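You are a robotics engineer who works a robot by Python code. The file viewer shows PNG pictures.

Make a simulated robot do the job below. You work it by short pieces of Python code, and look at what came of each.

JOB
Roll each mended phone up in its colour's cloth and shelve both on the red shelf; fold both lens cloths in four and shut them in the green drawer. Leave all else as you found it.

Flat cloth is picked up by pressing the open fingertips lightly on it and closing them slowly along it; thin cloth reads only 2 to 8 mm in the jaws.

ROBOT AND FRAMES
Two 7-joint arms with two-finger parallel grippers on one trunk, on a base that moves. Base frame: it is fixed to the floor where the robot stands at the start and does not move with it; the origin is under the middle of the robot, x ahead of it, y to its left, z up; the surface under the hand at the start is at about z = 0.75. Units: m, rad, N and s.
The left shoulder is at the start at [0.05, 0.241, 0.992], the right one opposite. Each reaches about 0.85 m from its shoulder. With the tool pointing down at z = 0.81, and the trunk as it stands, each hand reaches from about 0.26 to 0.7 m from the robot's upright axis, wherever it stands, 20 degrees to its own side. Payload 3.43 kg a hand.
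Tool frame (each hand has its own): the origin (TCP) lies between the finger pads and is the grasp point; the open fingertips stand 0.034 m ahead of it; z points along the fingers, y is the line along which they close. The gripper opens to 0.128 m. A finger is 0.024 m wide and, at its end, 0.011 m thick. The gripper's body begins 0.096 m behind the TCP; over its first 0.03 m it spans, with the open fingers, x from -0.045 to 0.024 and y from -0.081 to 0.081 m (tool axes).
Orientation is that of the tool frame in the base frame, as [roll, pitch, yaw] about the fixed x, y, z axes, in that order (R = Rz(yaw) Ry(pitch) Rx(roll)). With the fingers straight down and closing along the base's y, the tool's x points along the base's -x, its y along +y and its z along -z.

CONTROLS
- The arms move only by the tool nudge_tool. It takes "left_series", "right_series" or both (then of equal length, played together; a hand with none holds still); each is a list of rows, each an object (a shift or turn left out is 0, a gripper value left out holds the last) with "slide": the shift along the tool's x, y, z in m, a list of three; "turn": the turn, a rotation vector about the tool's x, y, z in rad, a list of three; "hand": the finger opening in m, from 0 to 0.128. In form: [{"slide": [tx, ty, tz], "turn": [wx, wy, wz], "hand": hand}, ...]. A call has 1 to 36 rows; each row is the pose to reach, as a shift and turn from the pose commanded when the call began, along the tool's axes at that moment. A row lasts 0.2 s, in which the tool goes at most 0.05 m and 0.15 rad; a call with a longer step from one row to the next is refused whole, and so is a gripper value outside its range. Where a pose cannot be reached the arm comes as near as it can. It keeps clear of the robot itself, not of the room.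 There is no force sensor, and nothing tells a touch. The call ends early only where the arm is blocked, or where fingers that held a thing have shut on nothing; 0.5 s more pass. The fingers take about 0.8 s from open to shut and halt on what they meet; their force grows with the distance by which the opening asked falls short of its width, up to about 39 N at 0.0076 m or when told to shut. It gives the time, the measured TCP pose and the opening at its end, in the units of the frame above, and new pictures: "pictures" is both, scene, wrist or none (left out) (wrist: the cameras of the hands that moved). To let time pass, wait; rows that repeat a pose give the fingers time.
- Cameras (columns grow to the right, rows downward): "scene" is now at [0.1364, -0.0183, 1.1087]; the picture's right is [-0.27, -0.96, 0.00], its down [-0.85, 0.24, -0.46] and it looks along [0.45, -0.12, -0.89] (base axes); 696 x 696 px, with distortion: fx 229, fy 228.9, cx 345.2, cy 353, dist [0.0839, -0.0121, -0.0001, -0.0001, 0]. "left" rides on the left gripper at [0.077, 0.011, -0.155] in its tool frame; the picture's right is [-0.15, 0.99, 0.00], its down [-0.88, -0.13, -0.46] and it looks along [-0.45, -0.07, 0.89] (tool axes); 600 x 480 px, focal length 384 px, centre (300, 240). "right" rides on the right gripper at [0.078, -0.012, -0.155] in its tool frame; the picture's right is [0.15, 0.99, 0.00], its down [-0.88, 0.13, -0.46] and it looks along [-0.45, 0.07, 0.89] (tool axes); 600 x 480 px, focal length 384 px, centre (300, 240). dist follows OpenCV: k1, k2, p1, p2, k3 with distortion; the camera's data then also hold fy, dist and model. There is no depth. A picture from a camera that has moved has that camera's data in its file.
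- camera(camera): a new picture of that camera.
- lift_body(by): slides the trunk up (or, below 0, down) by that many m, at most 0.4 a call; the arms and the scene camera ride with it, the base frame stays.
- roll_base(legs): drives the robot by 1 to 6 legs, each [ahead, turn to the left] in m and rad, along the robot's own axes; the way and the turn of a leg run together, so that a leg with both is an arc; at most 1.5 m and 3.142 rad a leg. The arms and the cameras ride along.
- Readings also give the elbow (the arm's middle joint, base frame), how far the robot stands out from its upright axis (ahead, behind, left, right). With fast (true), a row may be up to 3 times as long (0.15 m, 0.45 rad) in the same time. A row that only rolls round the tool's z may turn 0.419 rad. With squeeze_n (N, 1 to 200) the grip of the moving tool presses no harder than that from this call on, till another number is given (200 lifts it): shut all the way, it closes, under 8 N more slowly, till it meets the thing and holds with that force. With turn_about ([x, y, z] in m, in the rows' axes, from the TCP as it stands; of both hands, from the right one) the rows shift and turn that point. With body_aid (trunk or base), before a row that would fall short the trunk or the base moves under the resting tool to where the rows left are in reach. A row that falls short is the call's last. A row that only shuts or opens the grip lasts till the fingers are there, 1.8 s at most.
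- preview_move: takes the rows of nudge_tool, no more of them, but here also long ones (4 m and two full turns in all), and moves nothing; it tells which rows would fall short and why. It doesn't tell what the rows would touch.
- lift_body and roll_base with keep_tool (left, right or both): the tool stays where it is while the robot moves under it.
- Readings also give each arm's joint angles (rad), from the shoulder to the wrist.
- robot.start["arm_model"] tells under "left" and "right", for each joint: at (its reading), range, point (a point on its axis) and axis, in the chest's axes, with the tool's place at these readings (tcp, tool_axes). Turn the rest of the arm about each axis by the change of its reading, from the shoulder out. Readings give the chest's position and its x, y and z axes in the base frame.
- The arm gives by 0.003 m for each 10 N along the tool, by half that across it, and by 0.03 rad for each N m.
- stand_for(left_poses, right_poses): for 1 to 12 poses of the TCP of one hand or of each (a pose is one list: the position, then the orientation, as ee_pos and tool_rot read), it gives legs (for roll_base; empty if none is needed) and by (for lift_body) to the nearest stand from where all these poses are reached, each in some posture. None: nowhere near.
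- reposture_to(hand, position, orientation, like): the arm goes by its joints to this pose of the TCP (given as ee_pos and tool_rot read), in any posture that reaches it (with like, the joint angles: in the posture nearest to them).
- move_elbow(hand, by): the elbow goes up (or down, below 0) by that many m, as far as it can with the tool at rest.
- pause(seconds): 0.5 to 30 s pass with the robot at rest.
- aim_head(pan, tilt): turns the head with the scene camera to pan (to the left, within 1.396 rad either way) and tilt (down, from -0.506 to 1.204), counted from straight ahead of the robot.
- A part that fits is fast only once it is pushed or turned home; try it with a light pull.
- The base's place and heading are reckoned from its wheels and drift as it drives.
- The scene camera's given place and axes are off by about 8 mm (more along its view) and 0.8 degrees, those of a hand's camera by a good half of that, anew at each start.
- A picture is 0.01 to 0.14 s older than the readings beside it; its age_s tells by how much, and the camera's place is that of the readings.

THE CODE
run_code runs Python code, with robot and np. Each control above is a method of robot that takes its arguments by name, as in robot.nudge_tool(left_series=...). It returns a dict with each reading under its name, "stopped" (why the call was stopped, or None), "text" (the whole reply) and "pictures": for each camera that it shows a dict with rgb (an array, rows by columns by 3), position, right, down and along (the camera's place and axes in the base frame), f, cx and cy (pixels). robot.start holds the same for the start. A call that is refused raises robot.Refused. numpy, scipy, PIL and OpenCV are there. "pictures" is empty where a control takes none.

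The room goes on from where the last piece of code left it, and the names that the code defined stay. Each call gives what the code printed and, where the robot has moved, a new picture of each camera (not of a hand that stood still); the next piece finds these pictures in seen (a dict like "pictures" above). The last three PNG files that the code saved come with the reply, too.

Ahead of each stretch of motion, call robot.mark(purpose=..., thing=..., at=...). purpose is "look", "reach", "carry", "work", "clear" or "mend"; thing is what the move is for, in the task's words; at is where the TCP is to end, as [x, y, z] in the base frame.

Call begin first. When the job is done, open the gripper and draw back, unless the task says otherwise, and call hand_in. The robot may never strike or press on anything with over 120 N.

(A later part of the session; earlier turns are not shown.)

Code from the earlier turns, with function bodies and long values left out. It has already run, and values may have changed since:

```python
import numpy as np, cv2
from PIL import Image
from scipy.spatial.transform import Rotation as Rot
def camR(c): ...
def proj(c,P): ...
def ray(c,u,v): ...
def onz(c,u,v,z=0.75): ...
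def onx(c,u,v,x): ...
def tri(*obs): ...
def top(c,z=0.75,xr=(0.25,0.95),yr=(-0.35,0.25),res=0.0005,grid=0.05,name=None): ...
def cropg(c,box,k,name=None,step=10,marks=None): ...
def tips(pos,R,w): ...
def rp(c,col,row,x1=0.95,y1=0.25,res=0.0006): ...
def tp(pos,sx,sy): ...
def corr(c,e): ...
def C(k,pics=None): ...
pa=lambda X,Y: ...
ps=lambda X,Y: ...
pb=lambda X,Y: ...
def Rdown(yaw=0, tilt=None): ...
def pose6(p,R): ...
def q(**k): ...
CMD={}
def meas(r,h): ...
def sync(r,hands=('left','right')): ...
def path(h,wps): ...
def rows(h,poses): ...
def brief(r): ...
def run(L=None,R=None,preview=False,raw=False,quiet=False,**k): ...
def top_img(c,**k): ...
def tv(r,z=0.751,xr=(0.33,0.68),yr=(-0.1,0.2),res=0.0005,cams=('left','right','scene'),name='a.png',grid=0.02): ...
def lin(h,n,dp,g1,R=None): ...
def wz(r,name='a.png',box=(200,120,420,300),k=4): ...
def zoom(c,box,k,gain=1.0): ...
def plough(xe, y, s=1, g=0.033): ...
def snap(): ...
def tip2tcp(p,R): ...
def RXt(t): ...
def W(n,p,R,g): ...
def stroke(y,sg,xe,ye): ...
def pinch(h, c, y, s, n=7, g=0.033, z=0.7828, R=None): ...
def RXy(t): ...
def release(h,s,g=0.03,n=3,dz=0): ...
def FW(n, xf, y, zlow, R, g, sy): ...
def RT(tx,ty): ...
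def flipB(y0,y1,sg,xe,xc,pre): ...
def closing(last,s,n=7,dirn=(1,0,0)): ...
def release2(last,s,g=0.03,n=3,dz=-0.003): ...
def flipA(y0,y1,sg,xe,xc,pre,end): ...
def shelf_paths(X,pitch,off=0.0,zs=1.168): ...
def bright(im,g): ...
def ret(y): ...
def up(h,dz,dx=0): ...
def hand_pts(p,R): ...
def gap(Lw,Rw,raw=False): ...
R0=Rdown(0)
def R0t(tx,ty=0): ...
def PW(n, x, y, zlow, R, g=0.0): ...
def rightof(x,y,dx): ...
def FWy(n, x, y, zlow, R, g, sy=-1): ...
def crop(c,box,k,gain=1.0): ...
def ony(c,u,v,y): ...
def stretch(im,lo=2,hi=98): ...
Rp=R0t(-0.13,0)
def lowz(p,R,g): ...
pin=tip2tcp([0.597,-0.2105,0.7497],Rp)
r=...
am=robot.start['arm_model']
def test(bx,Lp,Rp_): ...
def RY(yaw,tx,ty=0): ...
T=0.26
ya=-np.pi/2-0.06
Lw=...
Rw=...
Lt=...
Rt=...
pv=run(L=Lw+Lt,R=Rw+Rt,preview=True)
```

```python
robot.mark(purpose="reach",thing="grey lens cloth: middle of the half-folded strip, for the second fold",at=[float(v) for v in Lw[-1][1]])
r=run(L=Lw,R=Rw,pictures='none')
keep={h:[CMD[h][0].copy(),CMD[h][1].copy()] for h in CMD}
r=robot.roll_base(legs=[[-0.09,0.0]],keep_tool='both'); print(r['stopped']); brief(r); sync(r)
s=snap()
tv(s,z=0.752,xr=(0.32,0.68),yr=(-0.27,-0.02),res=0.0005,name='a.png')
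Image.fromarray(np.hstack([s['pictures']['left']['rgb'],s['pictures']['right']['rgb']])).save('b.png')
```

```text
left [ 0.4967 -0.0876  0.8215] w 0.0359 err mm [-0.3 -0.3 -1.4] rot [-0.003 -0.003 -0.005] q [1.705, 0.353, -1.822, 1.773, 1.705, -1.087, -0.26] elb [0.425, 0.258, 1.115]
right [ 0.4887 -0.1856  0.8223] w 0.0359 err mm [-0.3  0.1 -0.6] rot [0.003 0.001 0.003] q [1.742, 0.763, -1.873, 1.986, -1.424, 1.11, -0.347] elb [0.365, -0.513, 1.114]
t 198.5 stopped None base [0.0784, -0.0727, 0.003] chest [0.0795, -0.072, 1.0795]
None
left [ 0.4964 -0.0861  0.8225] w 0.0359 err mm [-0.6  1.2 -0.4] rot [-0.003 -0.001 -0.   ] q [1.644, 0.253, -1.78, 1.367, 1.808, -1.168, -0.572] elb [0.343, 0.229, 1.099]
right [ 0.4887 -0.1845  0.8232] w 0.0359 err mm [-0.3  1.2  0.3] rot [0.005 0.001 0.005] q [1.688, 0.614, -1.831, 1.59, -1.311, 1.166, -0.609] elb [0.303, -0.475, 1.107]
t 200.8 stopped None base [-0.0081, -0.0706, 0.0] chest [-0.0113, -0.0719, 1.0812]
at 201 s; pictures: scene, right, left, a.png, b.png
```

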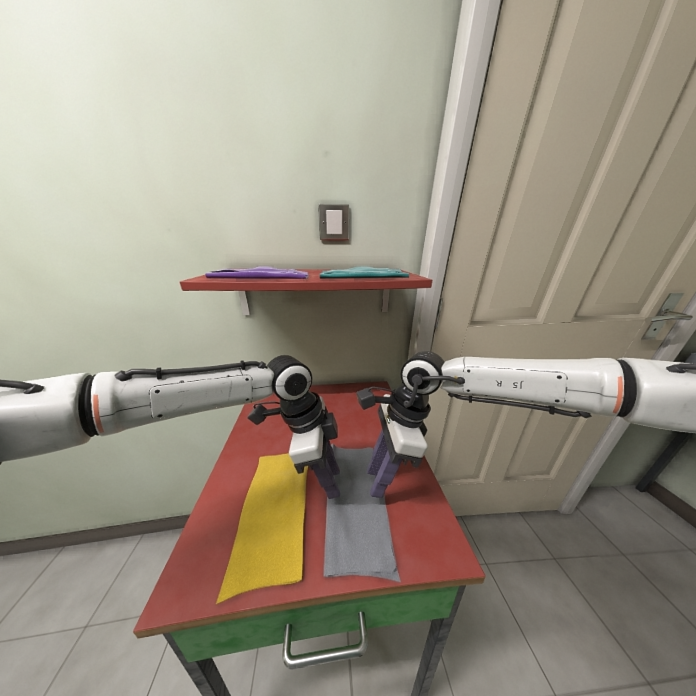

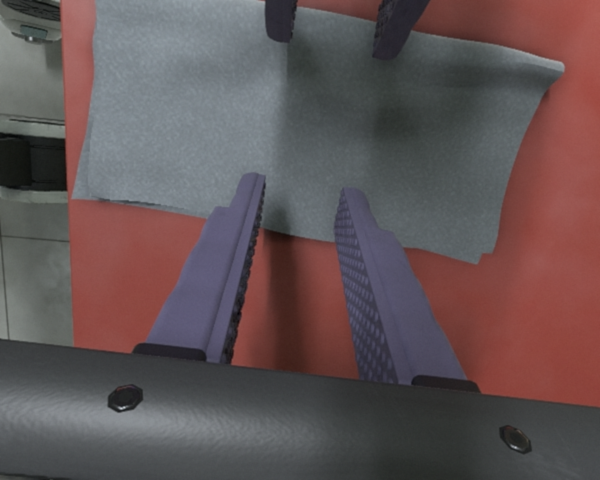

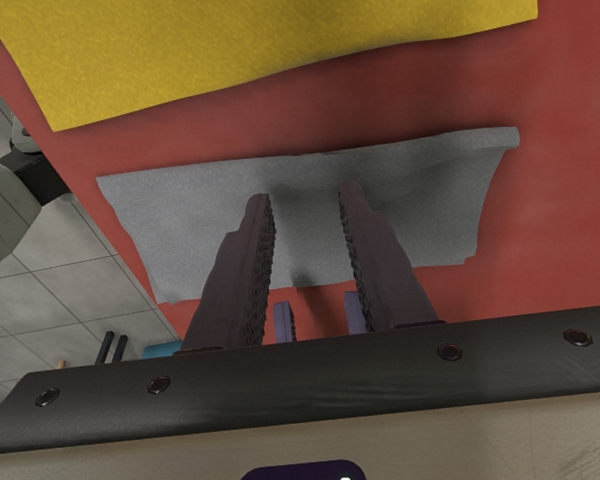

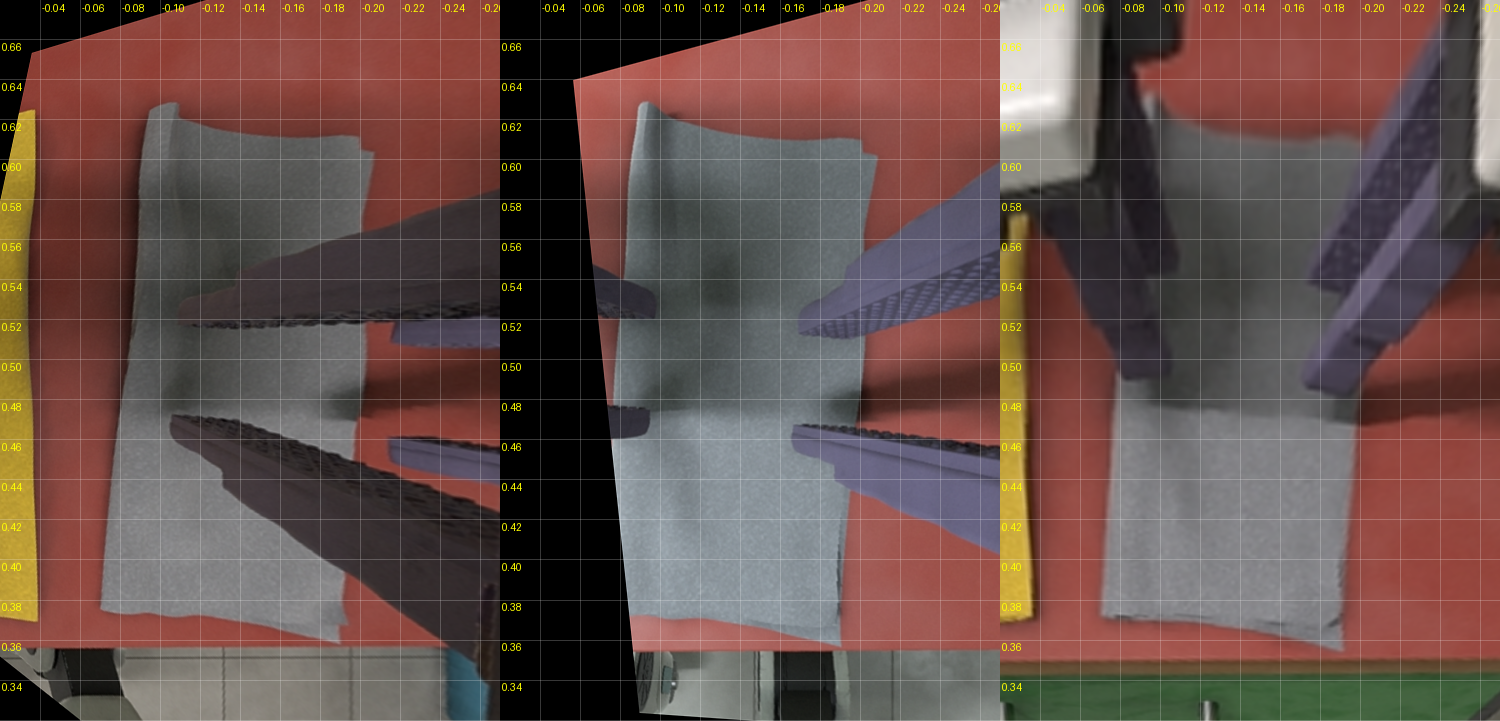

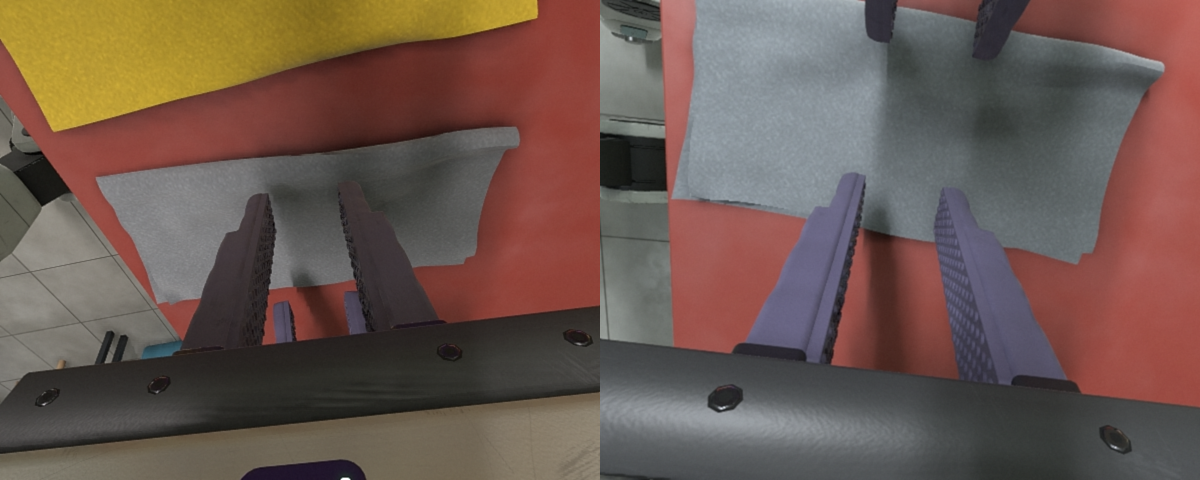

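```python
def RS(d,tx,ty=0): return Rot.from_rotvec([0,0,d]).as_matrix()@RT(tx,ty)
dl=-0.08
pl=[0.4965,-0.101]; pr=[0.4875,-0.180]
La=path('left',[W(3,pl+[0.760],RS(dl,-T),0.036),W(2,pl+[0.7526],RS(dl,-T),0.036)])
Ra=path('right',[W(3,pr+[0.760],RS(dl,T),0.036),W(2,pr+[0.7526],RS(dl,T),0.036)])
La+=closing(La[-1],0,n=8); Ra+=closing(Ra[-1],0,n=8)
print(gap(La,Ra,raw=True))
pv=run(L=La,R=Ra,raw=True,preview=True)
if 'every row is in reach' in pv['text']:
    robot.mark(purpose="reach",thing="grey lens cloth: pinch both layers across the strip's middle",at=[float(v) for v in La[-1][0]])
    r=run(L=La,R=Ra,raw=True,pictures='both')
    wz(r,box=(140,20,460,300),k=3)
```

```text
[0.034 0.033 0.032 0.032 0.032 0.032 0.032 0.032 0.032 0.032 0.032 0.032 0.032 0.032]
left 14 max step 0.0129 0.009
right 14 max step 0.0131 0.011
every row is in reach
left [ 0.4974 -0.0926  0.7873] w 0.0018 err mm [ 0.2 -0.3  1.3] rot [-0.005 -0.001  0.002] q [1.567, 0.218, -1.785, 1.302, 1.78, -1.141, -0.621] elb [0.345, 0.218, 1.076]
right [ 0.4875 -0.1882  0.7873] w 0.0018 err mm [0.7 0.5 1.3] rot [-0.002 -0.001 -0.004] q [1.632, 0.621, -1.866, 1.607, -1.389, 1.089, -0.562] elb [0.303, -0.477, 1.091]
t 205.5 stopped None base [-0.0079, -0.0706, 0.0] chest [-0.0113, -0.0718, 1.0812]
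at 206 s; pictures: scene, right, left, a.png
```

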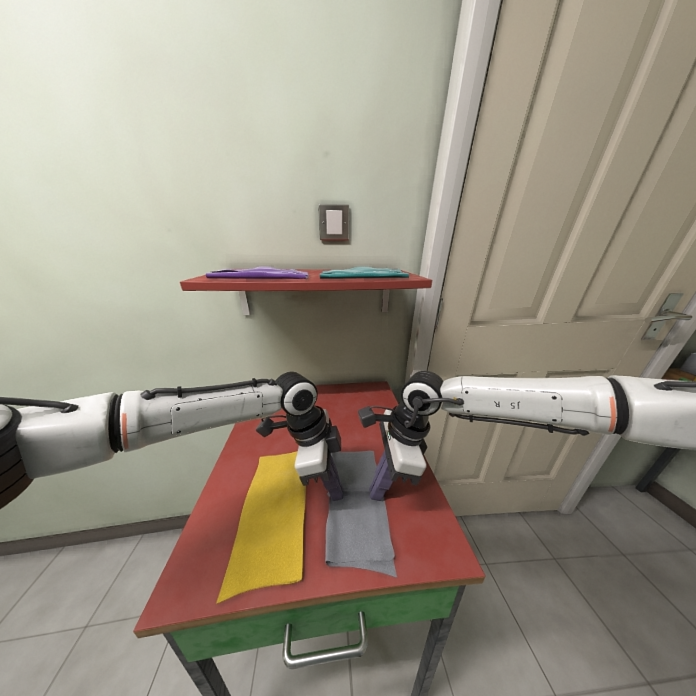

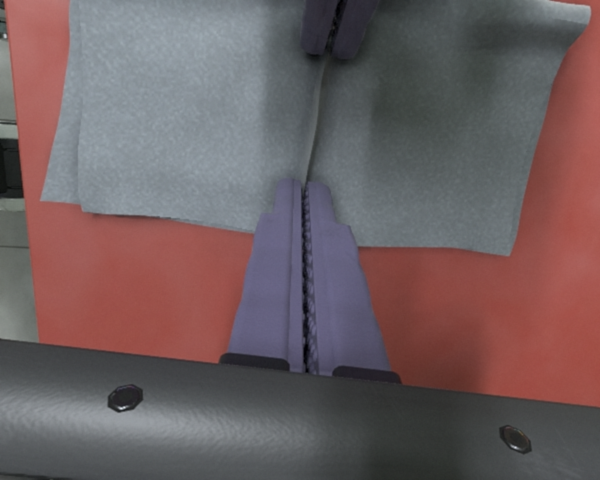

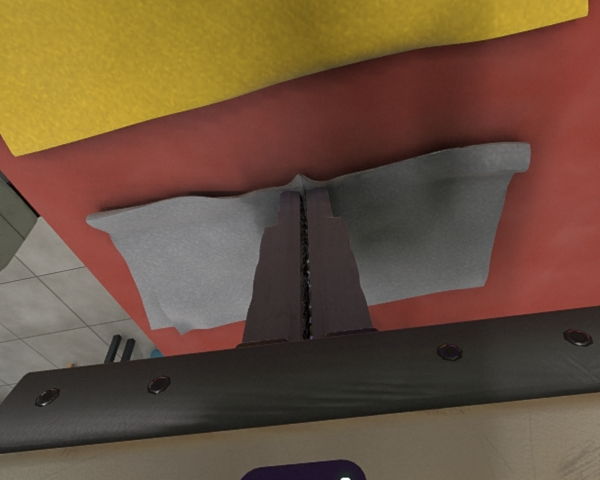

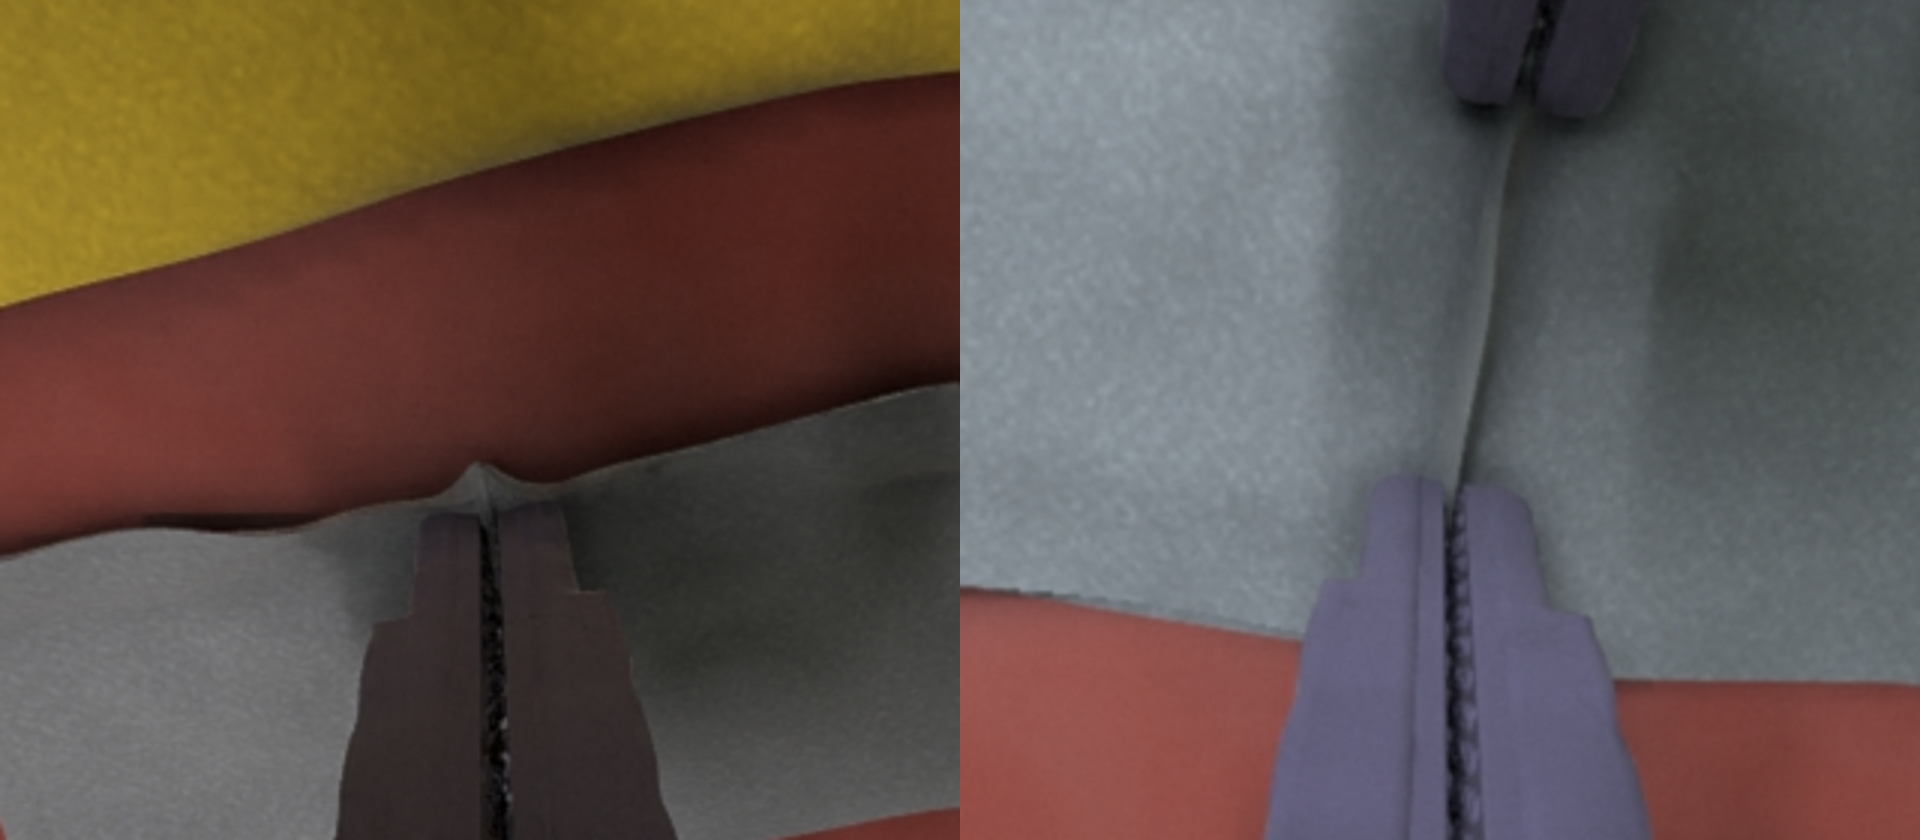

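```python
s=snap()
tv(s,z=0.752,xr=(0.34,0.66),yr=(-0.24,-0.04),res=0.0004,name='a.png')
```

```text
at 206 s; pictures: a.png
```

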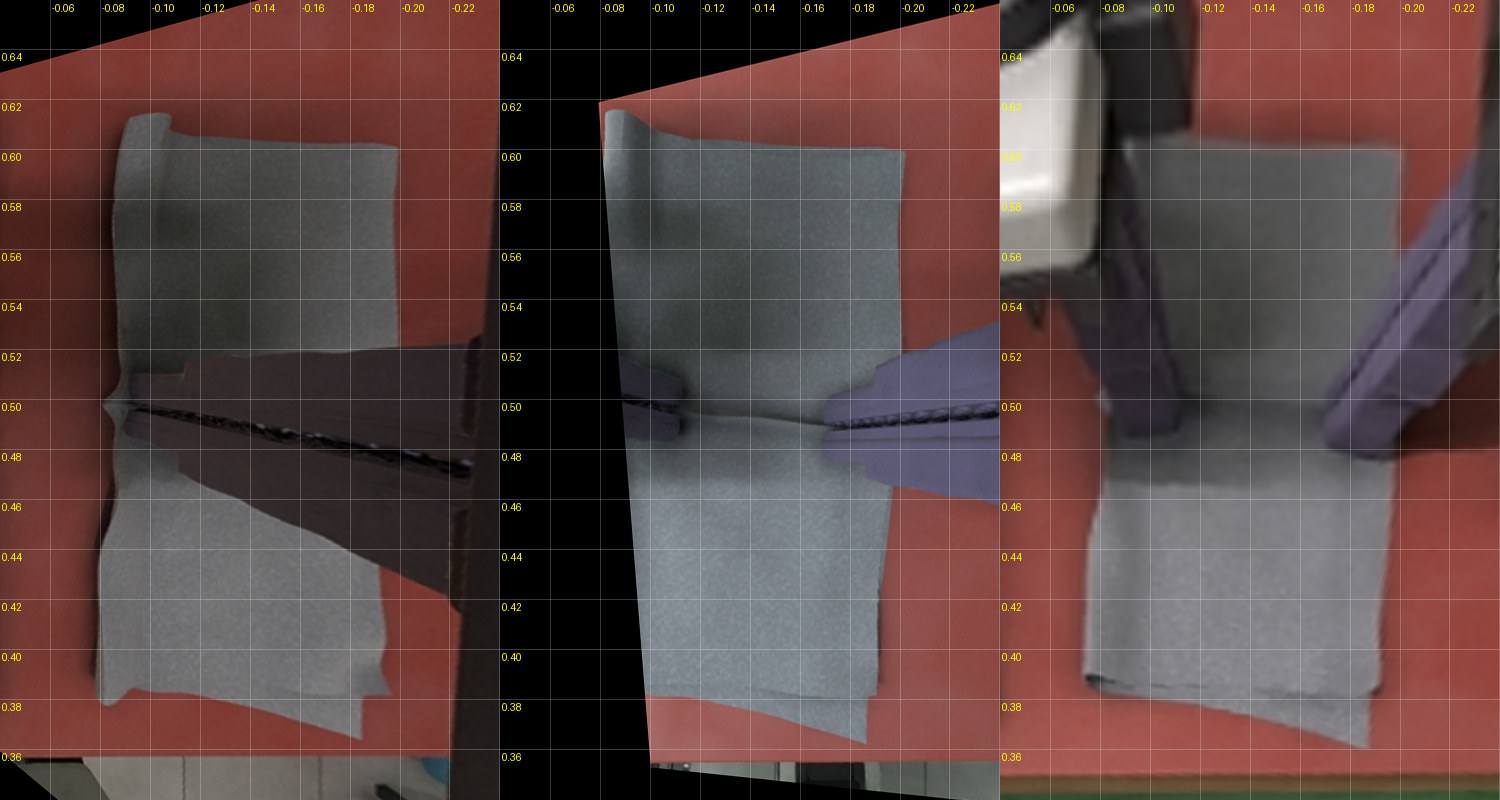

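```python
robot.mark(purpose="work",thing="grey lens cloth: start lifting the middle for the second fold",at=[float(v) for v in CMD['left'][0]+[0,0,0.02]])
r=run(L=[(3,CMD['left'][0]+[0,0,0.02],None,0)],R=[(3,CMD['right'][0]+[0,0,0.02],None,0)],pictures='both')
tv(r,z=0.752,xr=(0.34,0.66),yr=(-0.24,-0.04),res=0.0004,name='a.png')
Image.fromarray(zoom(r['pictures']['scene'],(300,430,430,600),6,1.3)).save('b.png')
```

```text
left [ 0.4971 -0.0924  0.8059] w 0.0018 err mm [-0.1 -0.1 -0.1] rot [-0.004 -0.001  0.002] q [1.595, 0.227, -1.763, 1.318, 1.792, -1.175, -0.611] elb [0.345, 0.221, 1.085]
right [ 0.4875 -0.1884  0.8057] w 0.0018 err mm [ 0.7  0.3 -0.3] rot [-0.003 -0.    -0.004] q [1.662, 0.63, -1.847, 1.62, -1.368, 1.124, -0.559] elb [0.302, -0.479, 1.1]
t 206.5 stopped None base [-0.0079, -0.0706, 0.0] chest [-0.0107, -0.0719, 1.0812]
at 207 s; pictures: scene, right, left, a.png, b.png
```

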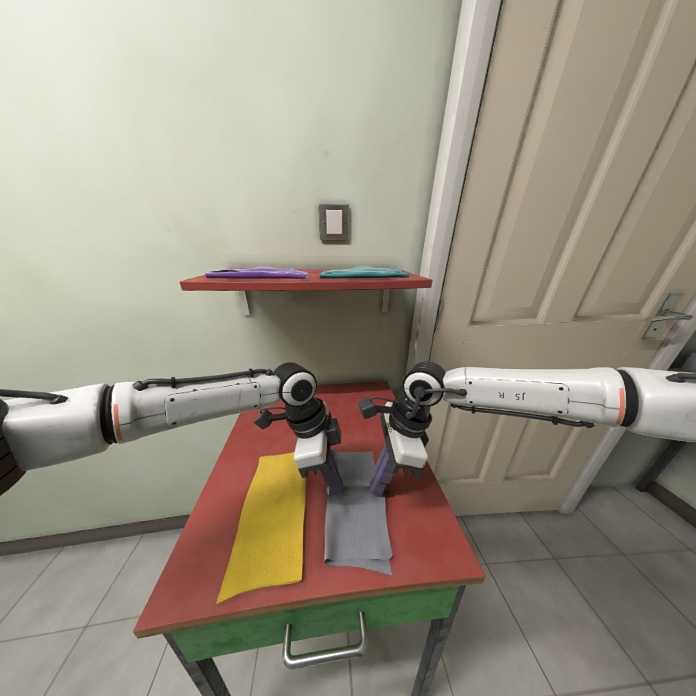

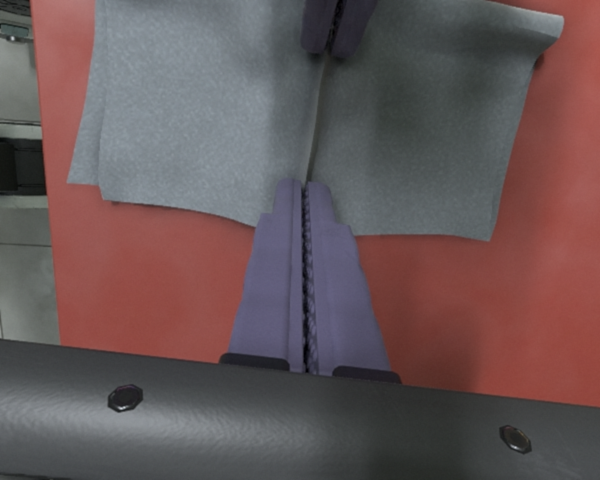

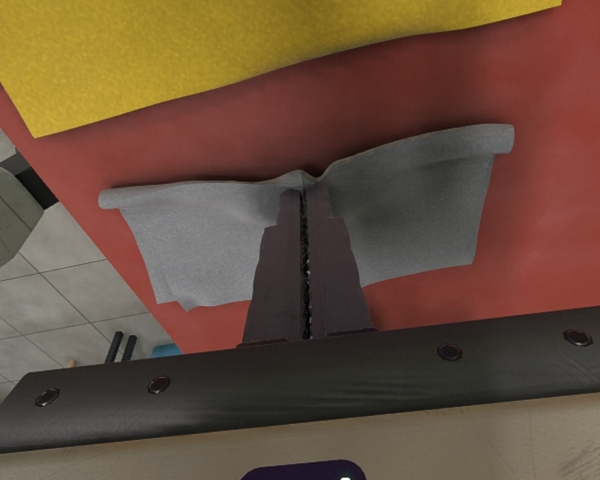

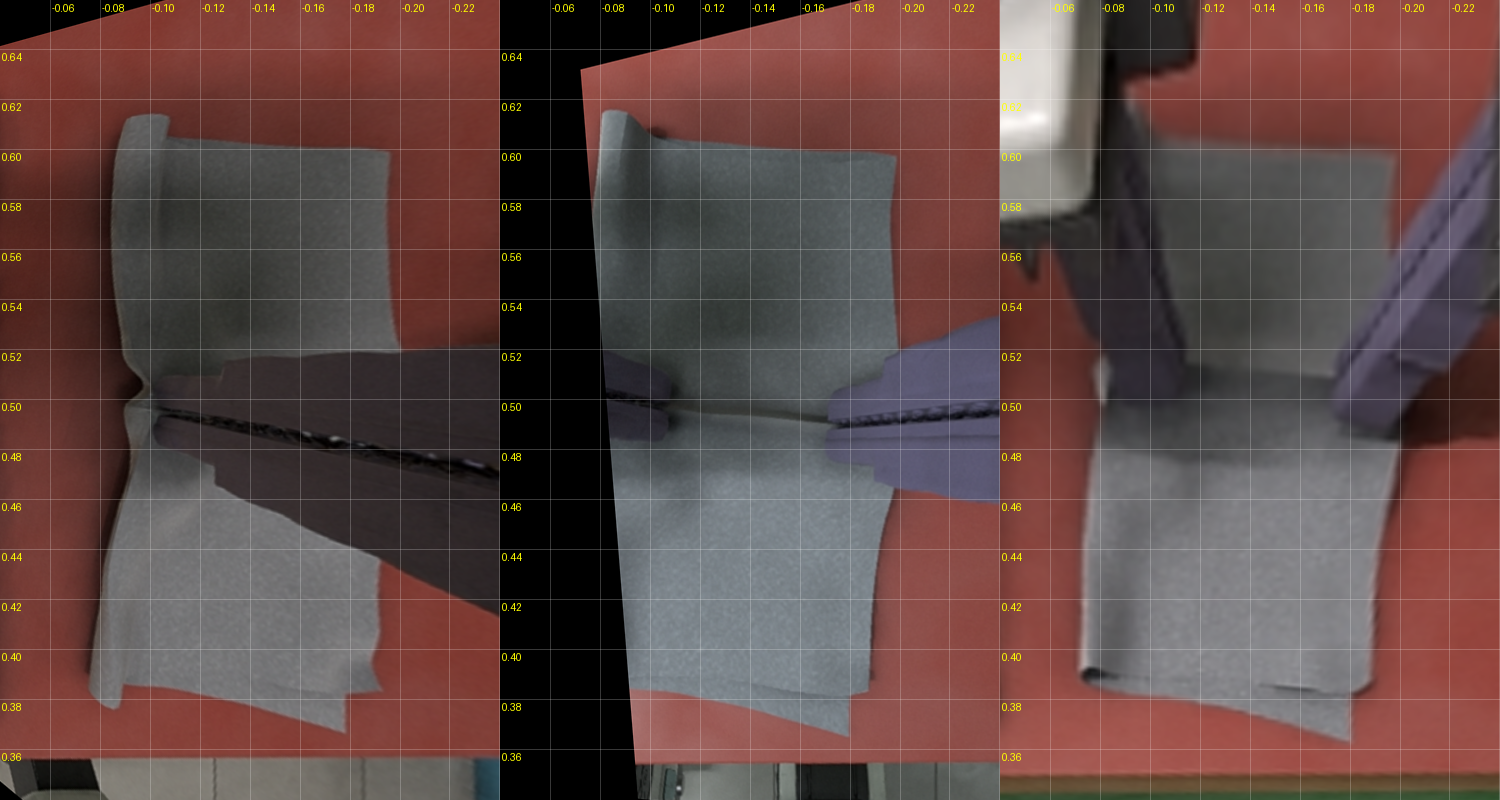

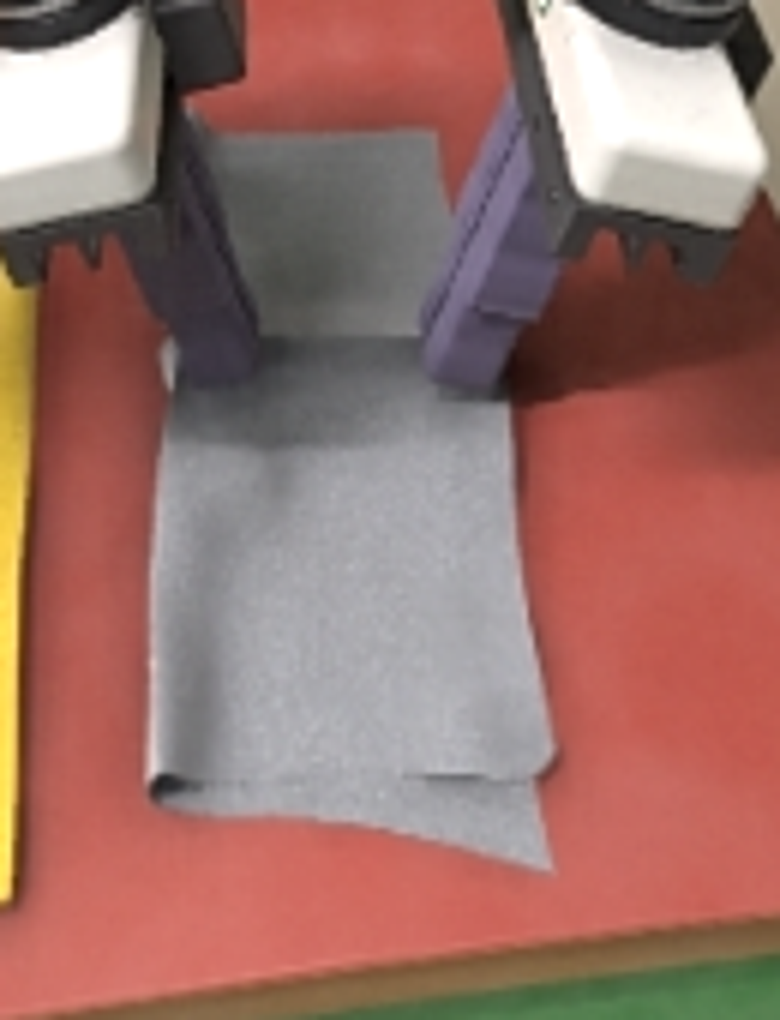

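```python
robot.mark(purpose="work",thing="grey lens cloth: lift the middle for the second fold",at=[float(v) for v in CMD['left'][0]+[0,0,0.04]])
r=run(L=[(4,CMD['left'][0]+[0,0,0.04],None,0)],R=[(4,CMD['right'][0]+[0,0,0.04],None,0)],pictures='both')
tv(r,z=0.752,xr=(0.34,0.66),yr=(-0.24,-0.04),res=0.0004,name='a.png')
Image.fromarray(zoom(r['pictures']['scene'],(300,430,430,600),6,1.3)).save('b.png')
```

```text
left [ 0.4976 -0.0924  0.8458] w 0.0018 err mm [ 0.4 -0.1 -0.2] rot [-0.004 -0.001  0.002] q [1.672, 0.232, -1.747, 1.328, 1.852, -1.227, -0.606] elb [0.344, 0.222, 1.108]
right [ 0.487  -0.1885  0.8458] w 0.0018 err mm [ 0.2  0.2 -0.2] rot [-0.003 -0.    -0.004] q [1.737, 0.641, -1.82, 1.634, -1.311, 1.192, -0.553] elb [0.298, -0.482, 1.119]
t 207.8 stopped None base [-0.0079, -0.0706, 0.0] chest [-0.0106, -0.0719, 1.0808]
at 208 s; pictures: scene, right, left, a.png, b.png
```

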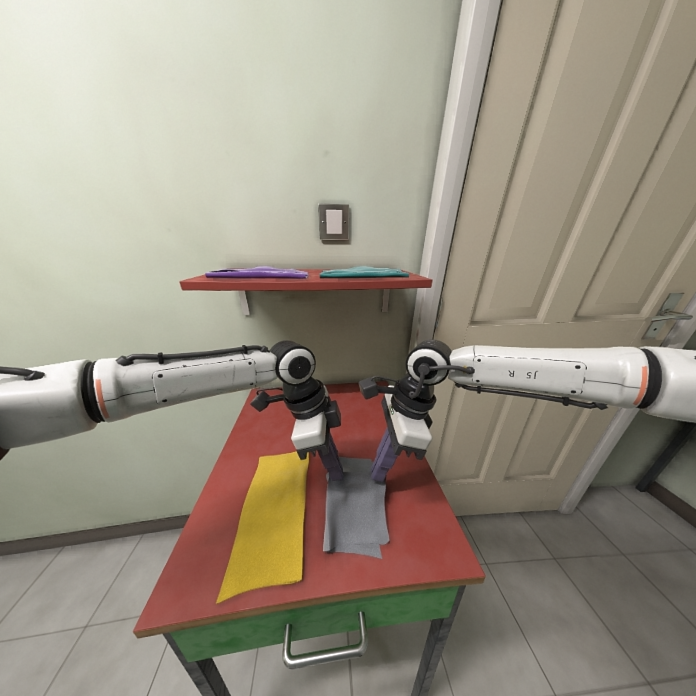

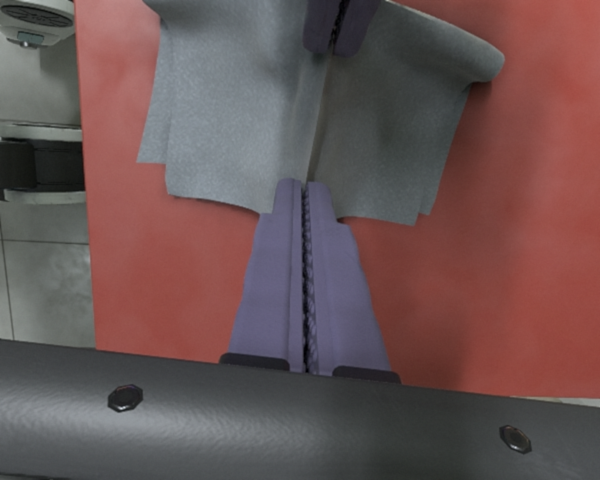

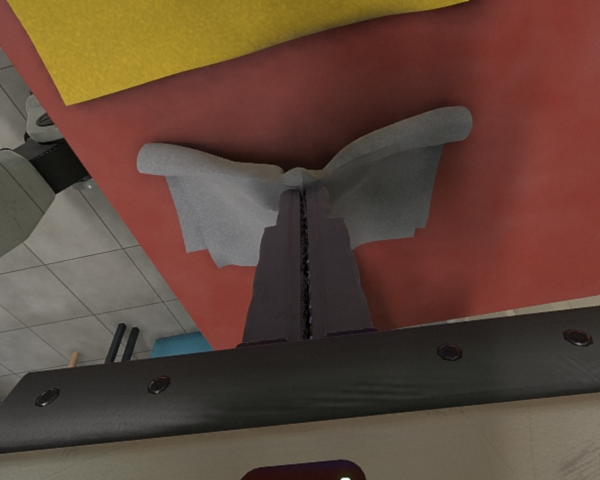

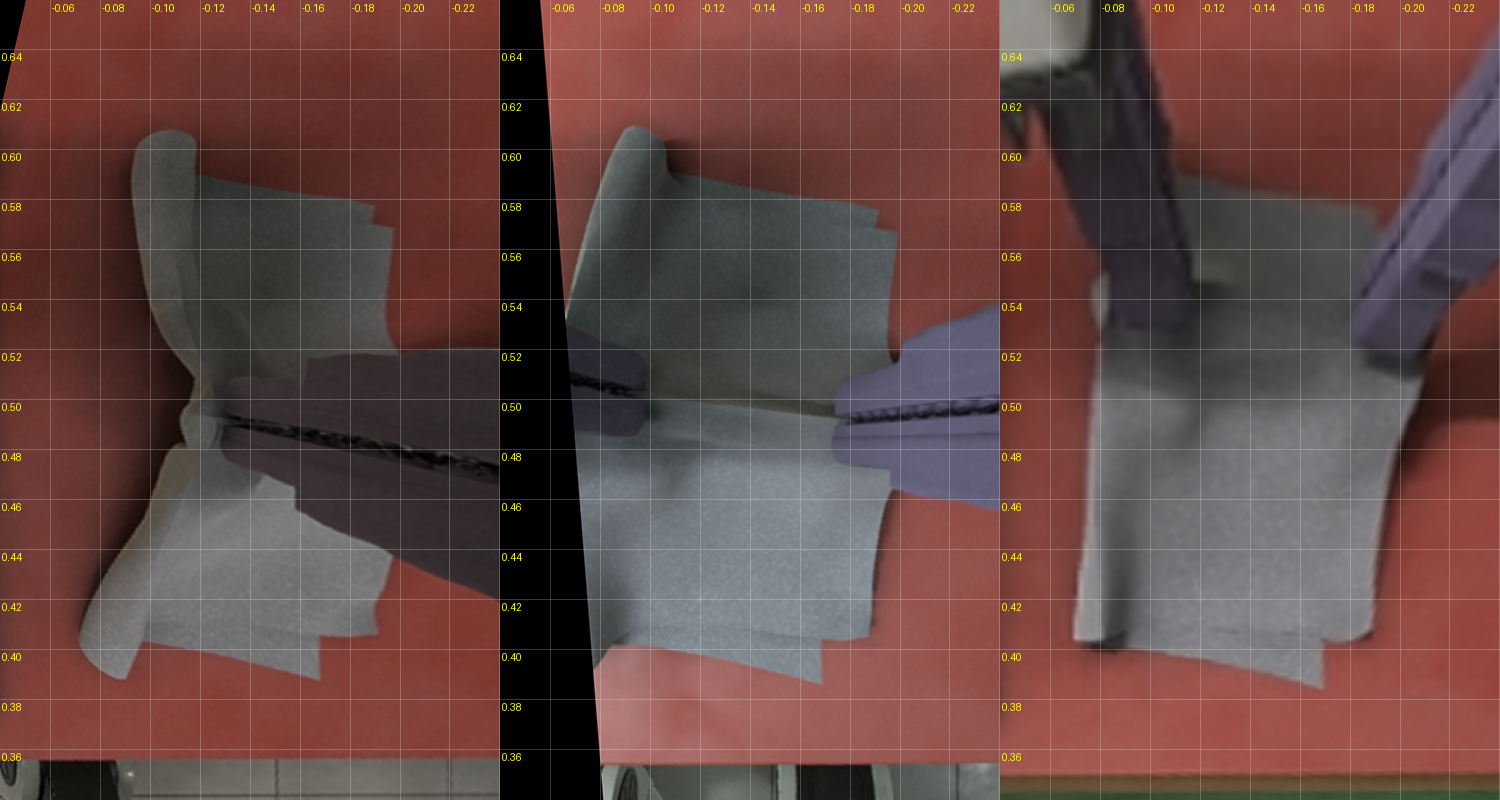

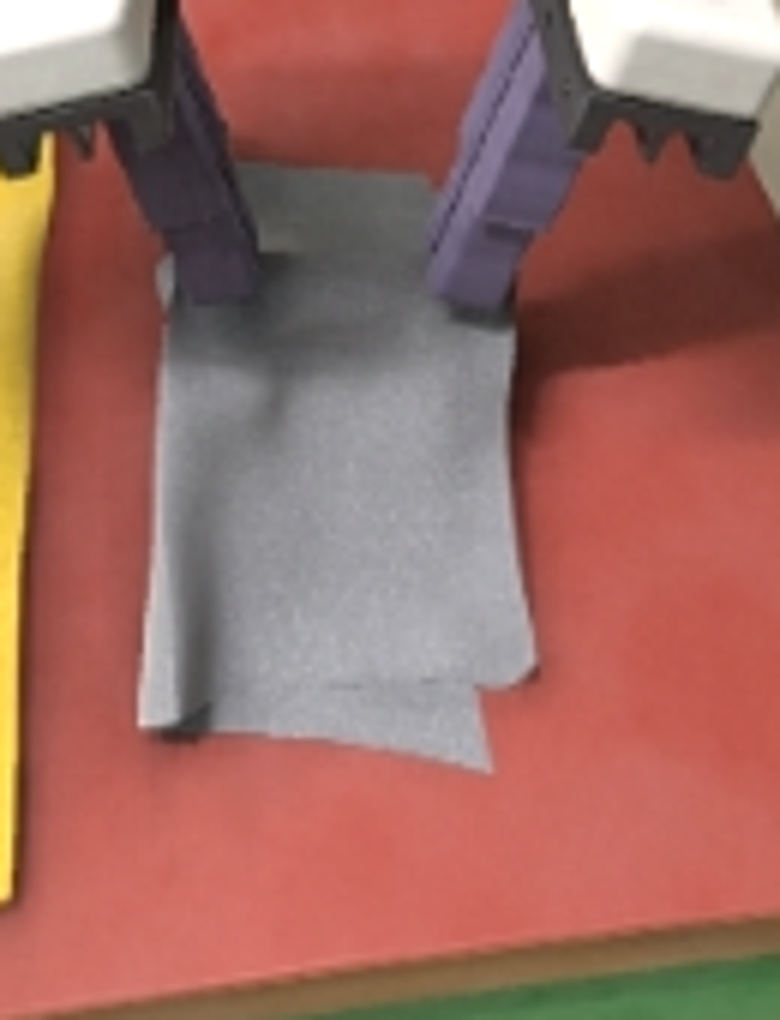

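```python
Rr=RS(dl,0.30)
Rw=[(2,None,None,0.036),W(3,[0.488,-0.176,0.788],Rr,0.04)]
Lw=[(5,None,None,0)]
print(gap(Lw,Rw))
pv=run(R=Rw,preview=True)
if 'every row is in reach' in pv['text']:
    robot.mark(purpose="mend",thing="grey lens cloth: deeper bite so both layers are held",at=[float(v) for v in Rw[-1][1]])
    r=run(R=Rw,pictures='both')
    s=snap()
    tv(s,z=0.752,xr=(0.34,0.66),yr=(-0.24,-0.04),res=0.0004,name='a.png')
    Image.fromarray(np.hstack([zoom(s['pictures']['scene'],(300,430,430,600),6,1.3),zoom(s['pictures']['right'],(150,0,470,340),3,1.3)])).save('b.png')
```

```text
[0.032 0.032 0.034 0.035 0.029]
right 5 max step 0.0127 0.013
every row is in reach
left [ 0.4976 -0.0924  0.8459] w 0.0018 err mm [ 0.4 -0.1 -0.1] rot [-0.004 -0.001  0.002] q [1.672, 0.232, -1.747, 1.328, 1.852, -1.227, -0.606] elb [0.344, 0.222, 1.108]
right [ 0.4876 -0.186   0.8203] w 0.0398 err mm [ 0.4  0.  -0.2] rot [ 0.002 -0.002  0.001] q [1.672, 0.656, -1.822, 1.632, -1.335, 1.121, -0.585] elb [0.297, -0.486, 1.102]
t 210.2 stopped None base [-0.0079, -0.0706, 0.0] chest [-0.0107, -0.0719, 1.0809]
at 210 s; pictures: scene, right, a.png, b.png
```

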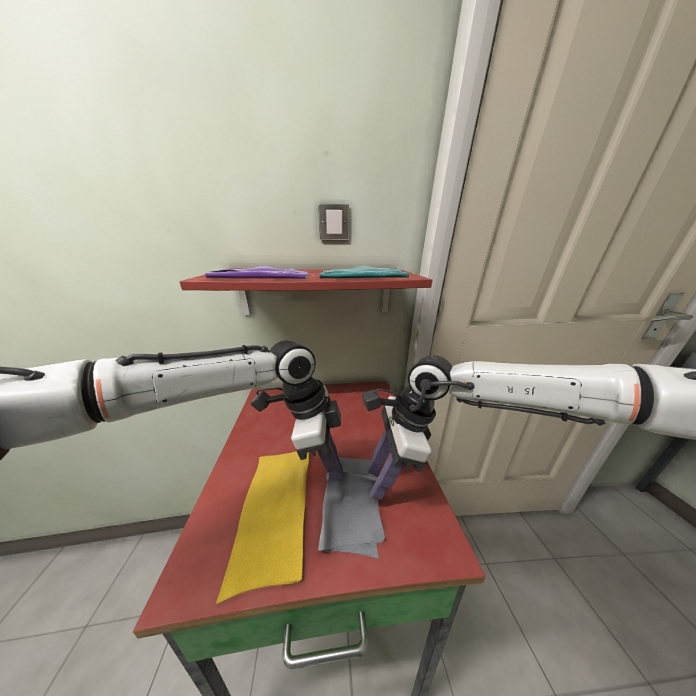

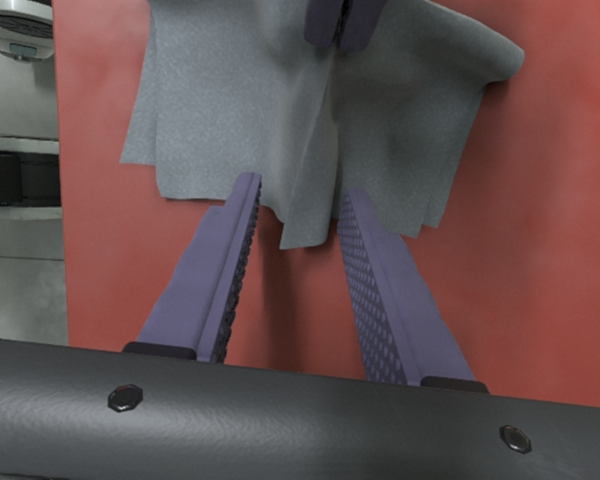

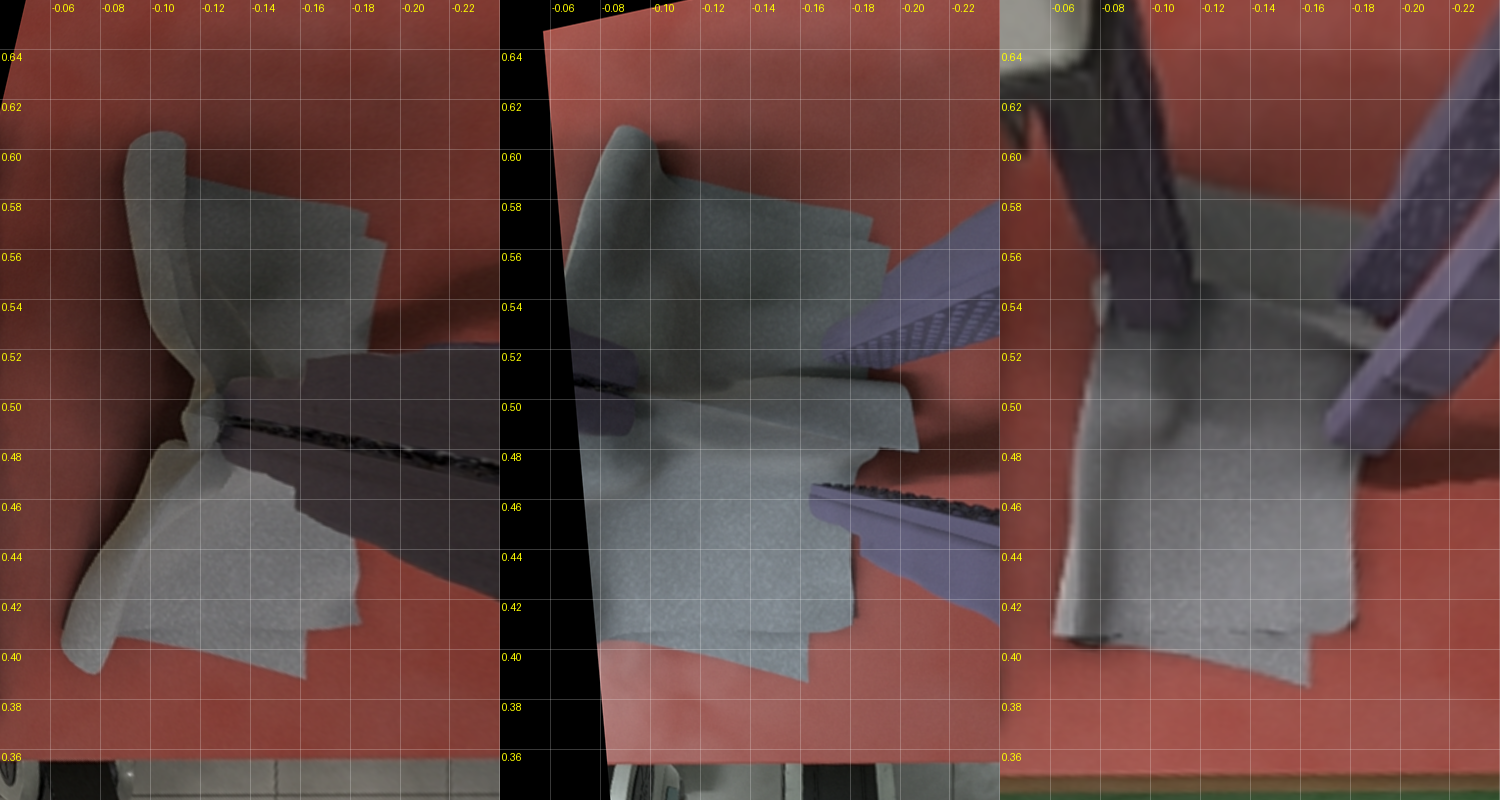

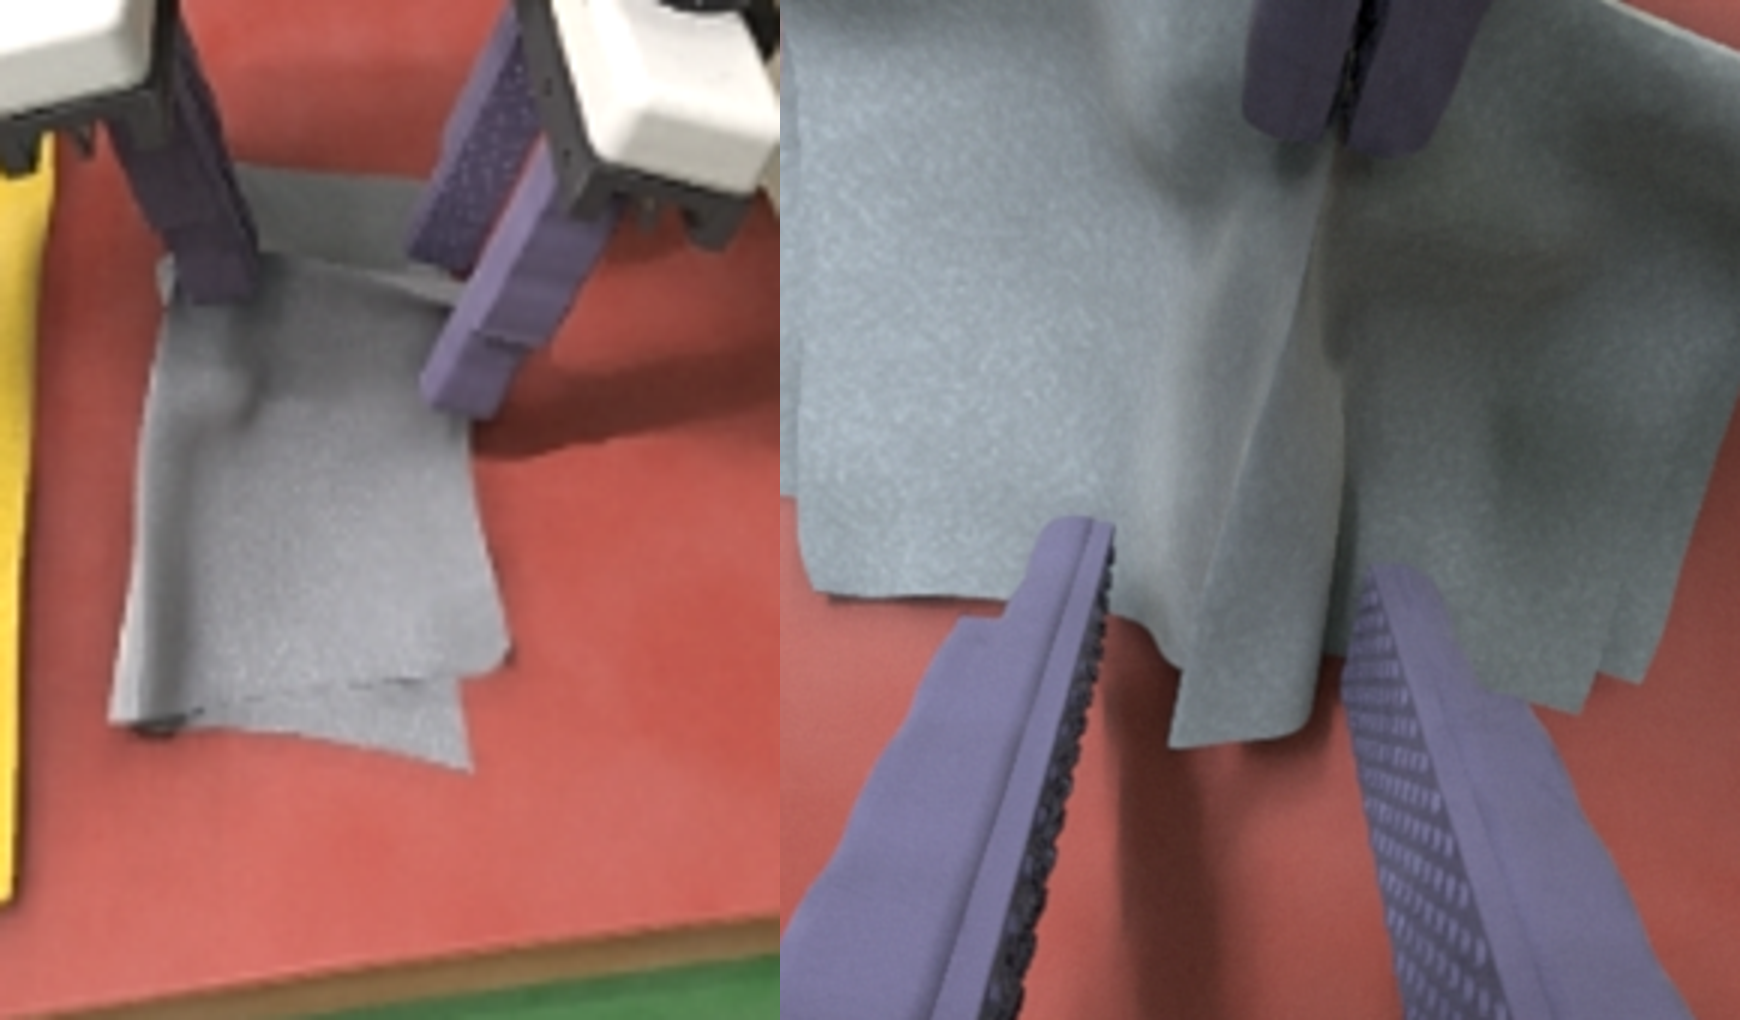

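```python
P=s['pictures'];cs=C('scene',P);cr=C('right',P);cl=C('left',P)
print(cs['position'],cr['position'])
for uv in[(280.7,248.3),(326,243),(284,222),(270,207),(337,218),(305,150)]:
    print('R',uv,[onz(cr,*uv,z).round(3).tolist() for z in(0.77,0.785,0.80,0.815)])
for uv in[(374,481),(376,477),(360,475.5),(350,473)]:
    print('S',uv,[onx(cs,*uv,x).round(3).tolist() for x in(0.48,0.49,0.505)])
acc=np.mean([robot.camera(camera='scene')['pictures']['scene']['rgb'].astype(float) for i in range(8)],0).astype('uint8')
c=dict(cs);c['rgb']=acc
acc=np.mean([robot.camera(camera='left')['pictures']['left']['rgb'].astype(float) for i in range(8)],0).astype('uint8')
c2=dict(cl);c2['rgb']=acc
Image.fromarray(np.hstack([zoom(c,(325,455,405,515),12,1.5),zoom(c2,(200,130,400,310),4,2.0)])).save('a.png')
```

```text
[ 0.1724 -0.0864  1.2426] [ 0.4773 -0.1609  0.9762]
R (280.7, 248.3) [[0.48, -0.203, 0.77], [0.48, -0.2, 0.785], [0.48, -0.197, 0.8], [0.479, -0.194, 0.815]]
R (326, 243) [[0.505, -0.199, 0.77], [0.503, -0.196, 0.785], [0.501, -0.193, 0.8], [0.499, -0.191, 0.815]]
R (284, 222) [[0.481, -0.189, 0.77], [0.481, -0.187, 0.785], [0.48, -0.185, 0.8], [0.48, -0.183, 0.815]]
R (270, 207) [[0.473, -0.181, 0.77], [0.473, -0.18, 0.785], [0.474, -0.178, 0.8], [0.474, -0.177, 0.815]]
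R (337, 218) [[0.51, -0.185, 0.77], [0.507, -0.183, 0.785], [0.505, -0.181, 0.8], [0.503, -0.18, 0.815]]
R (305, 150) [[0.49, -0.15, 0.77], [0.489, -0.151, 0.785], [0.488, -0.152, 0.8], [0.487, -0.152, 0.815]]
S (374, 481) [[0.48, -0.174, 0.806], [0.49, -0.177, 0.792], [0.505, -0.182, 0.771]]
S (376, 477) [[0.48, -0.178, 0.817], [0.49, -0.181, 0.804], [0.505, -0.185, 0.783]]
S (360, 475.5) [[0.48, -0.146, 0.826], [0.49, -0.148, 0.812], [0.505, -0.15, 0.792]]
S (350, 473) [[0.48, -0.126, 0.835], [0.49, -0.127, 0.822], [0.505, -0.129, 0.802]]
at 210 s; pictures: a.png
```

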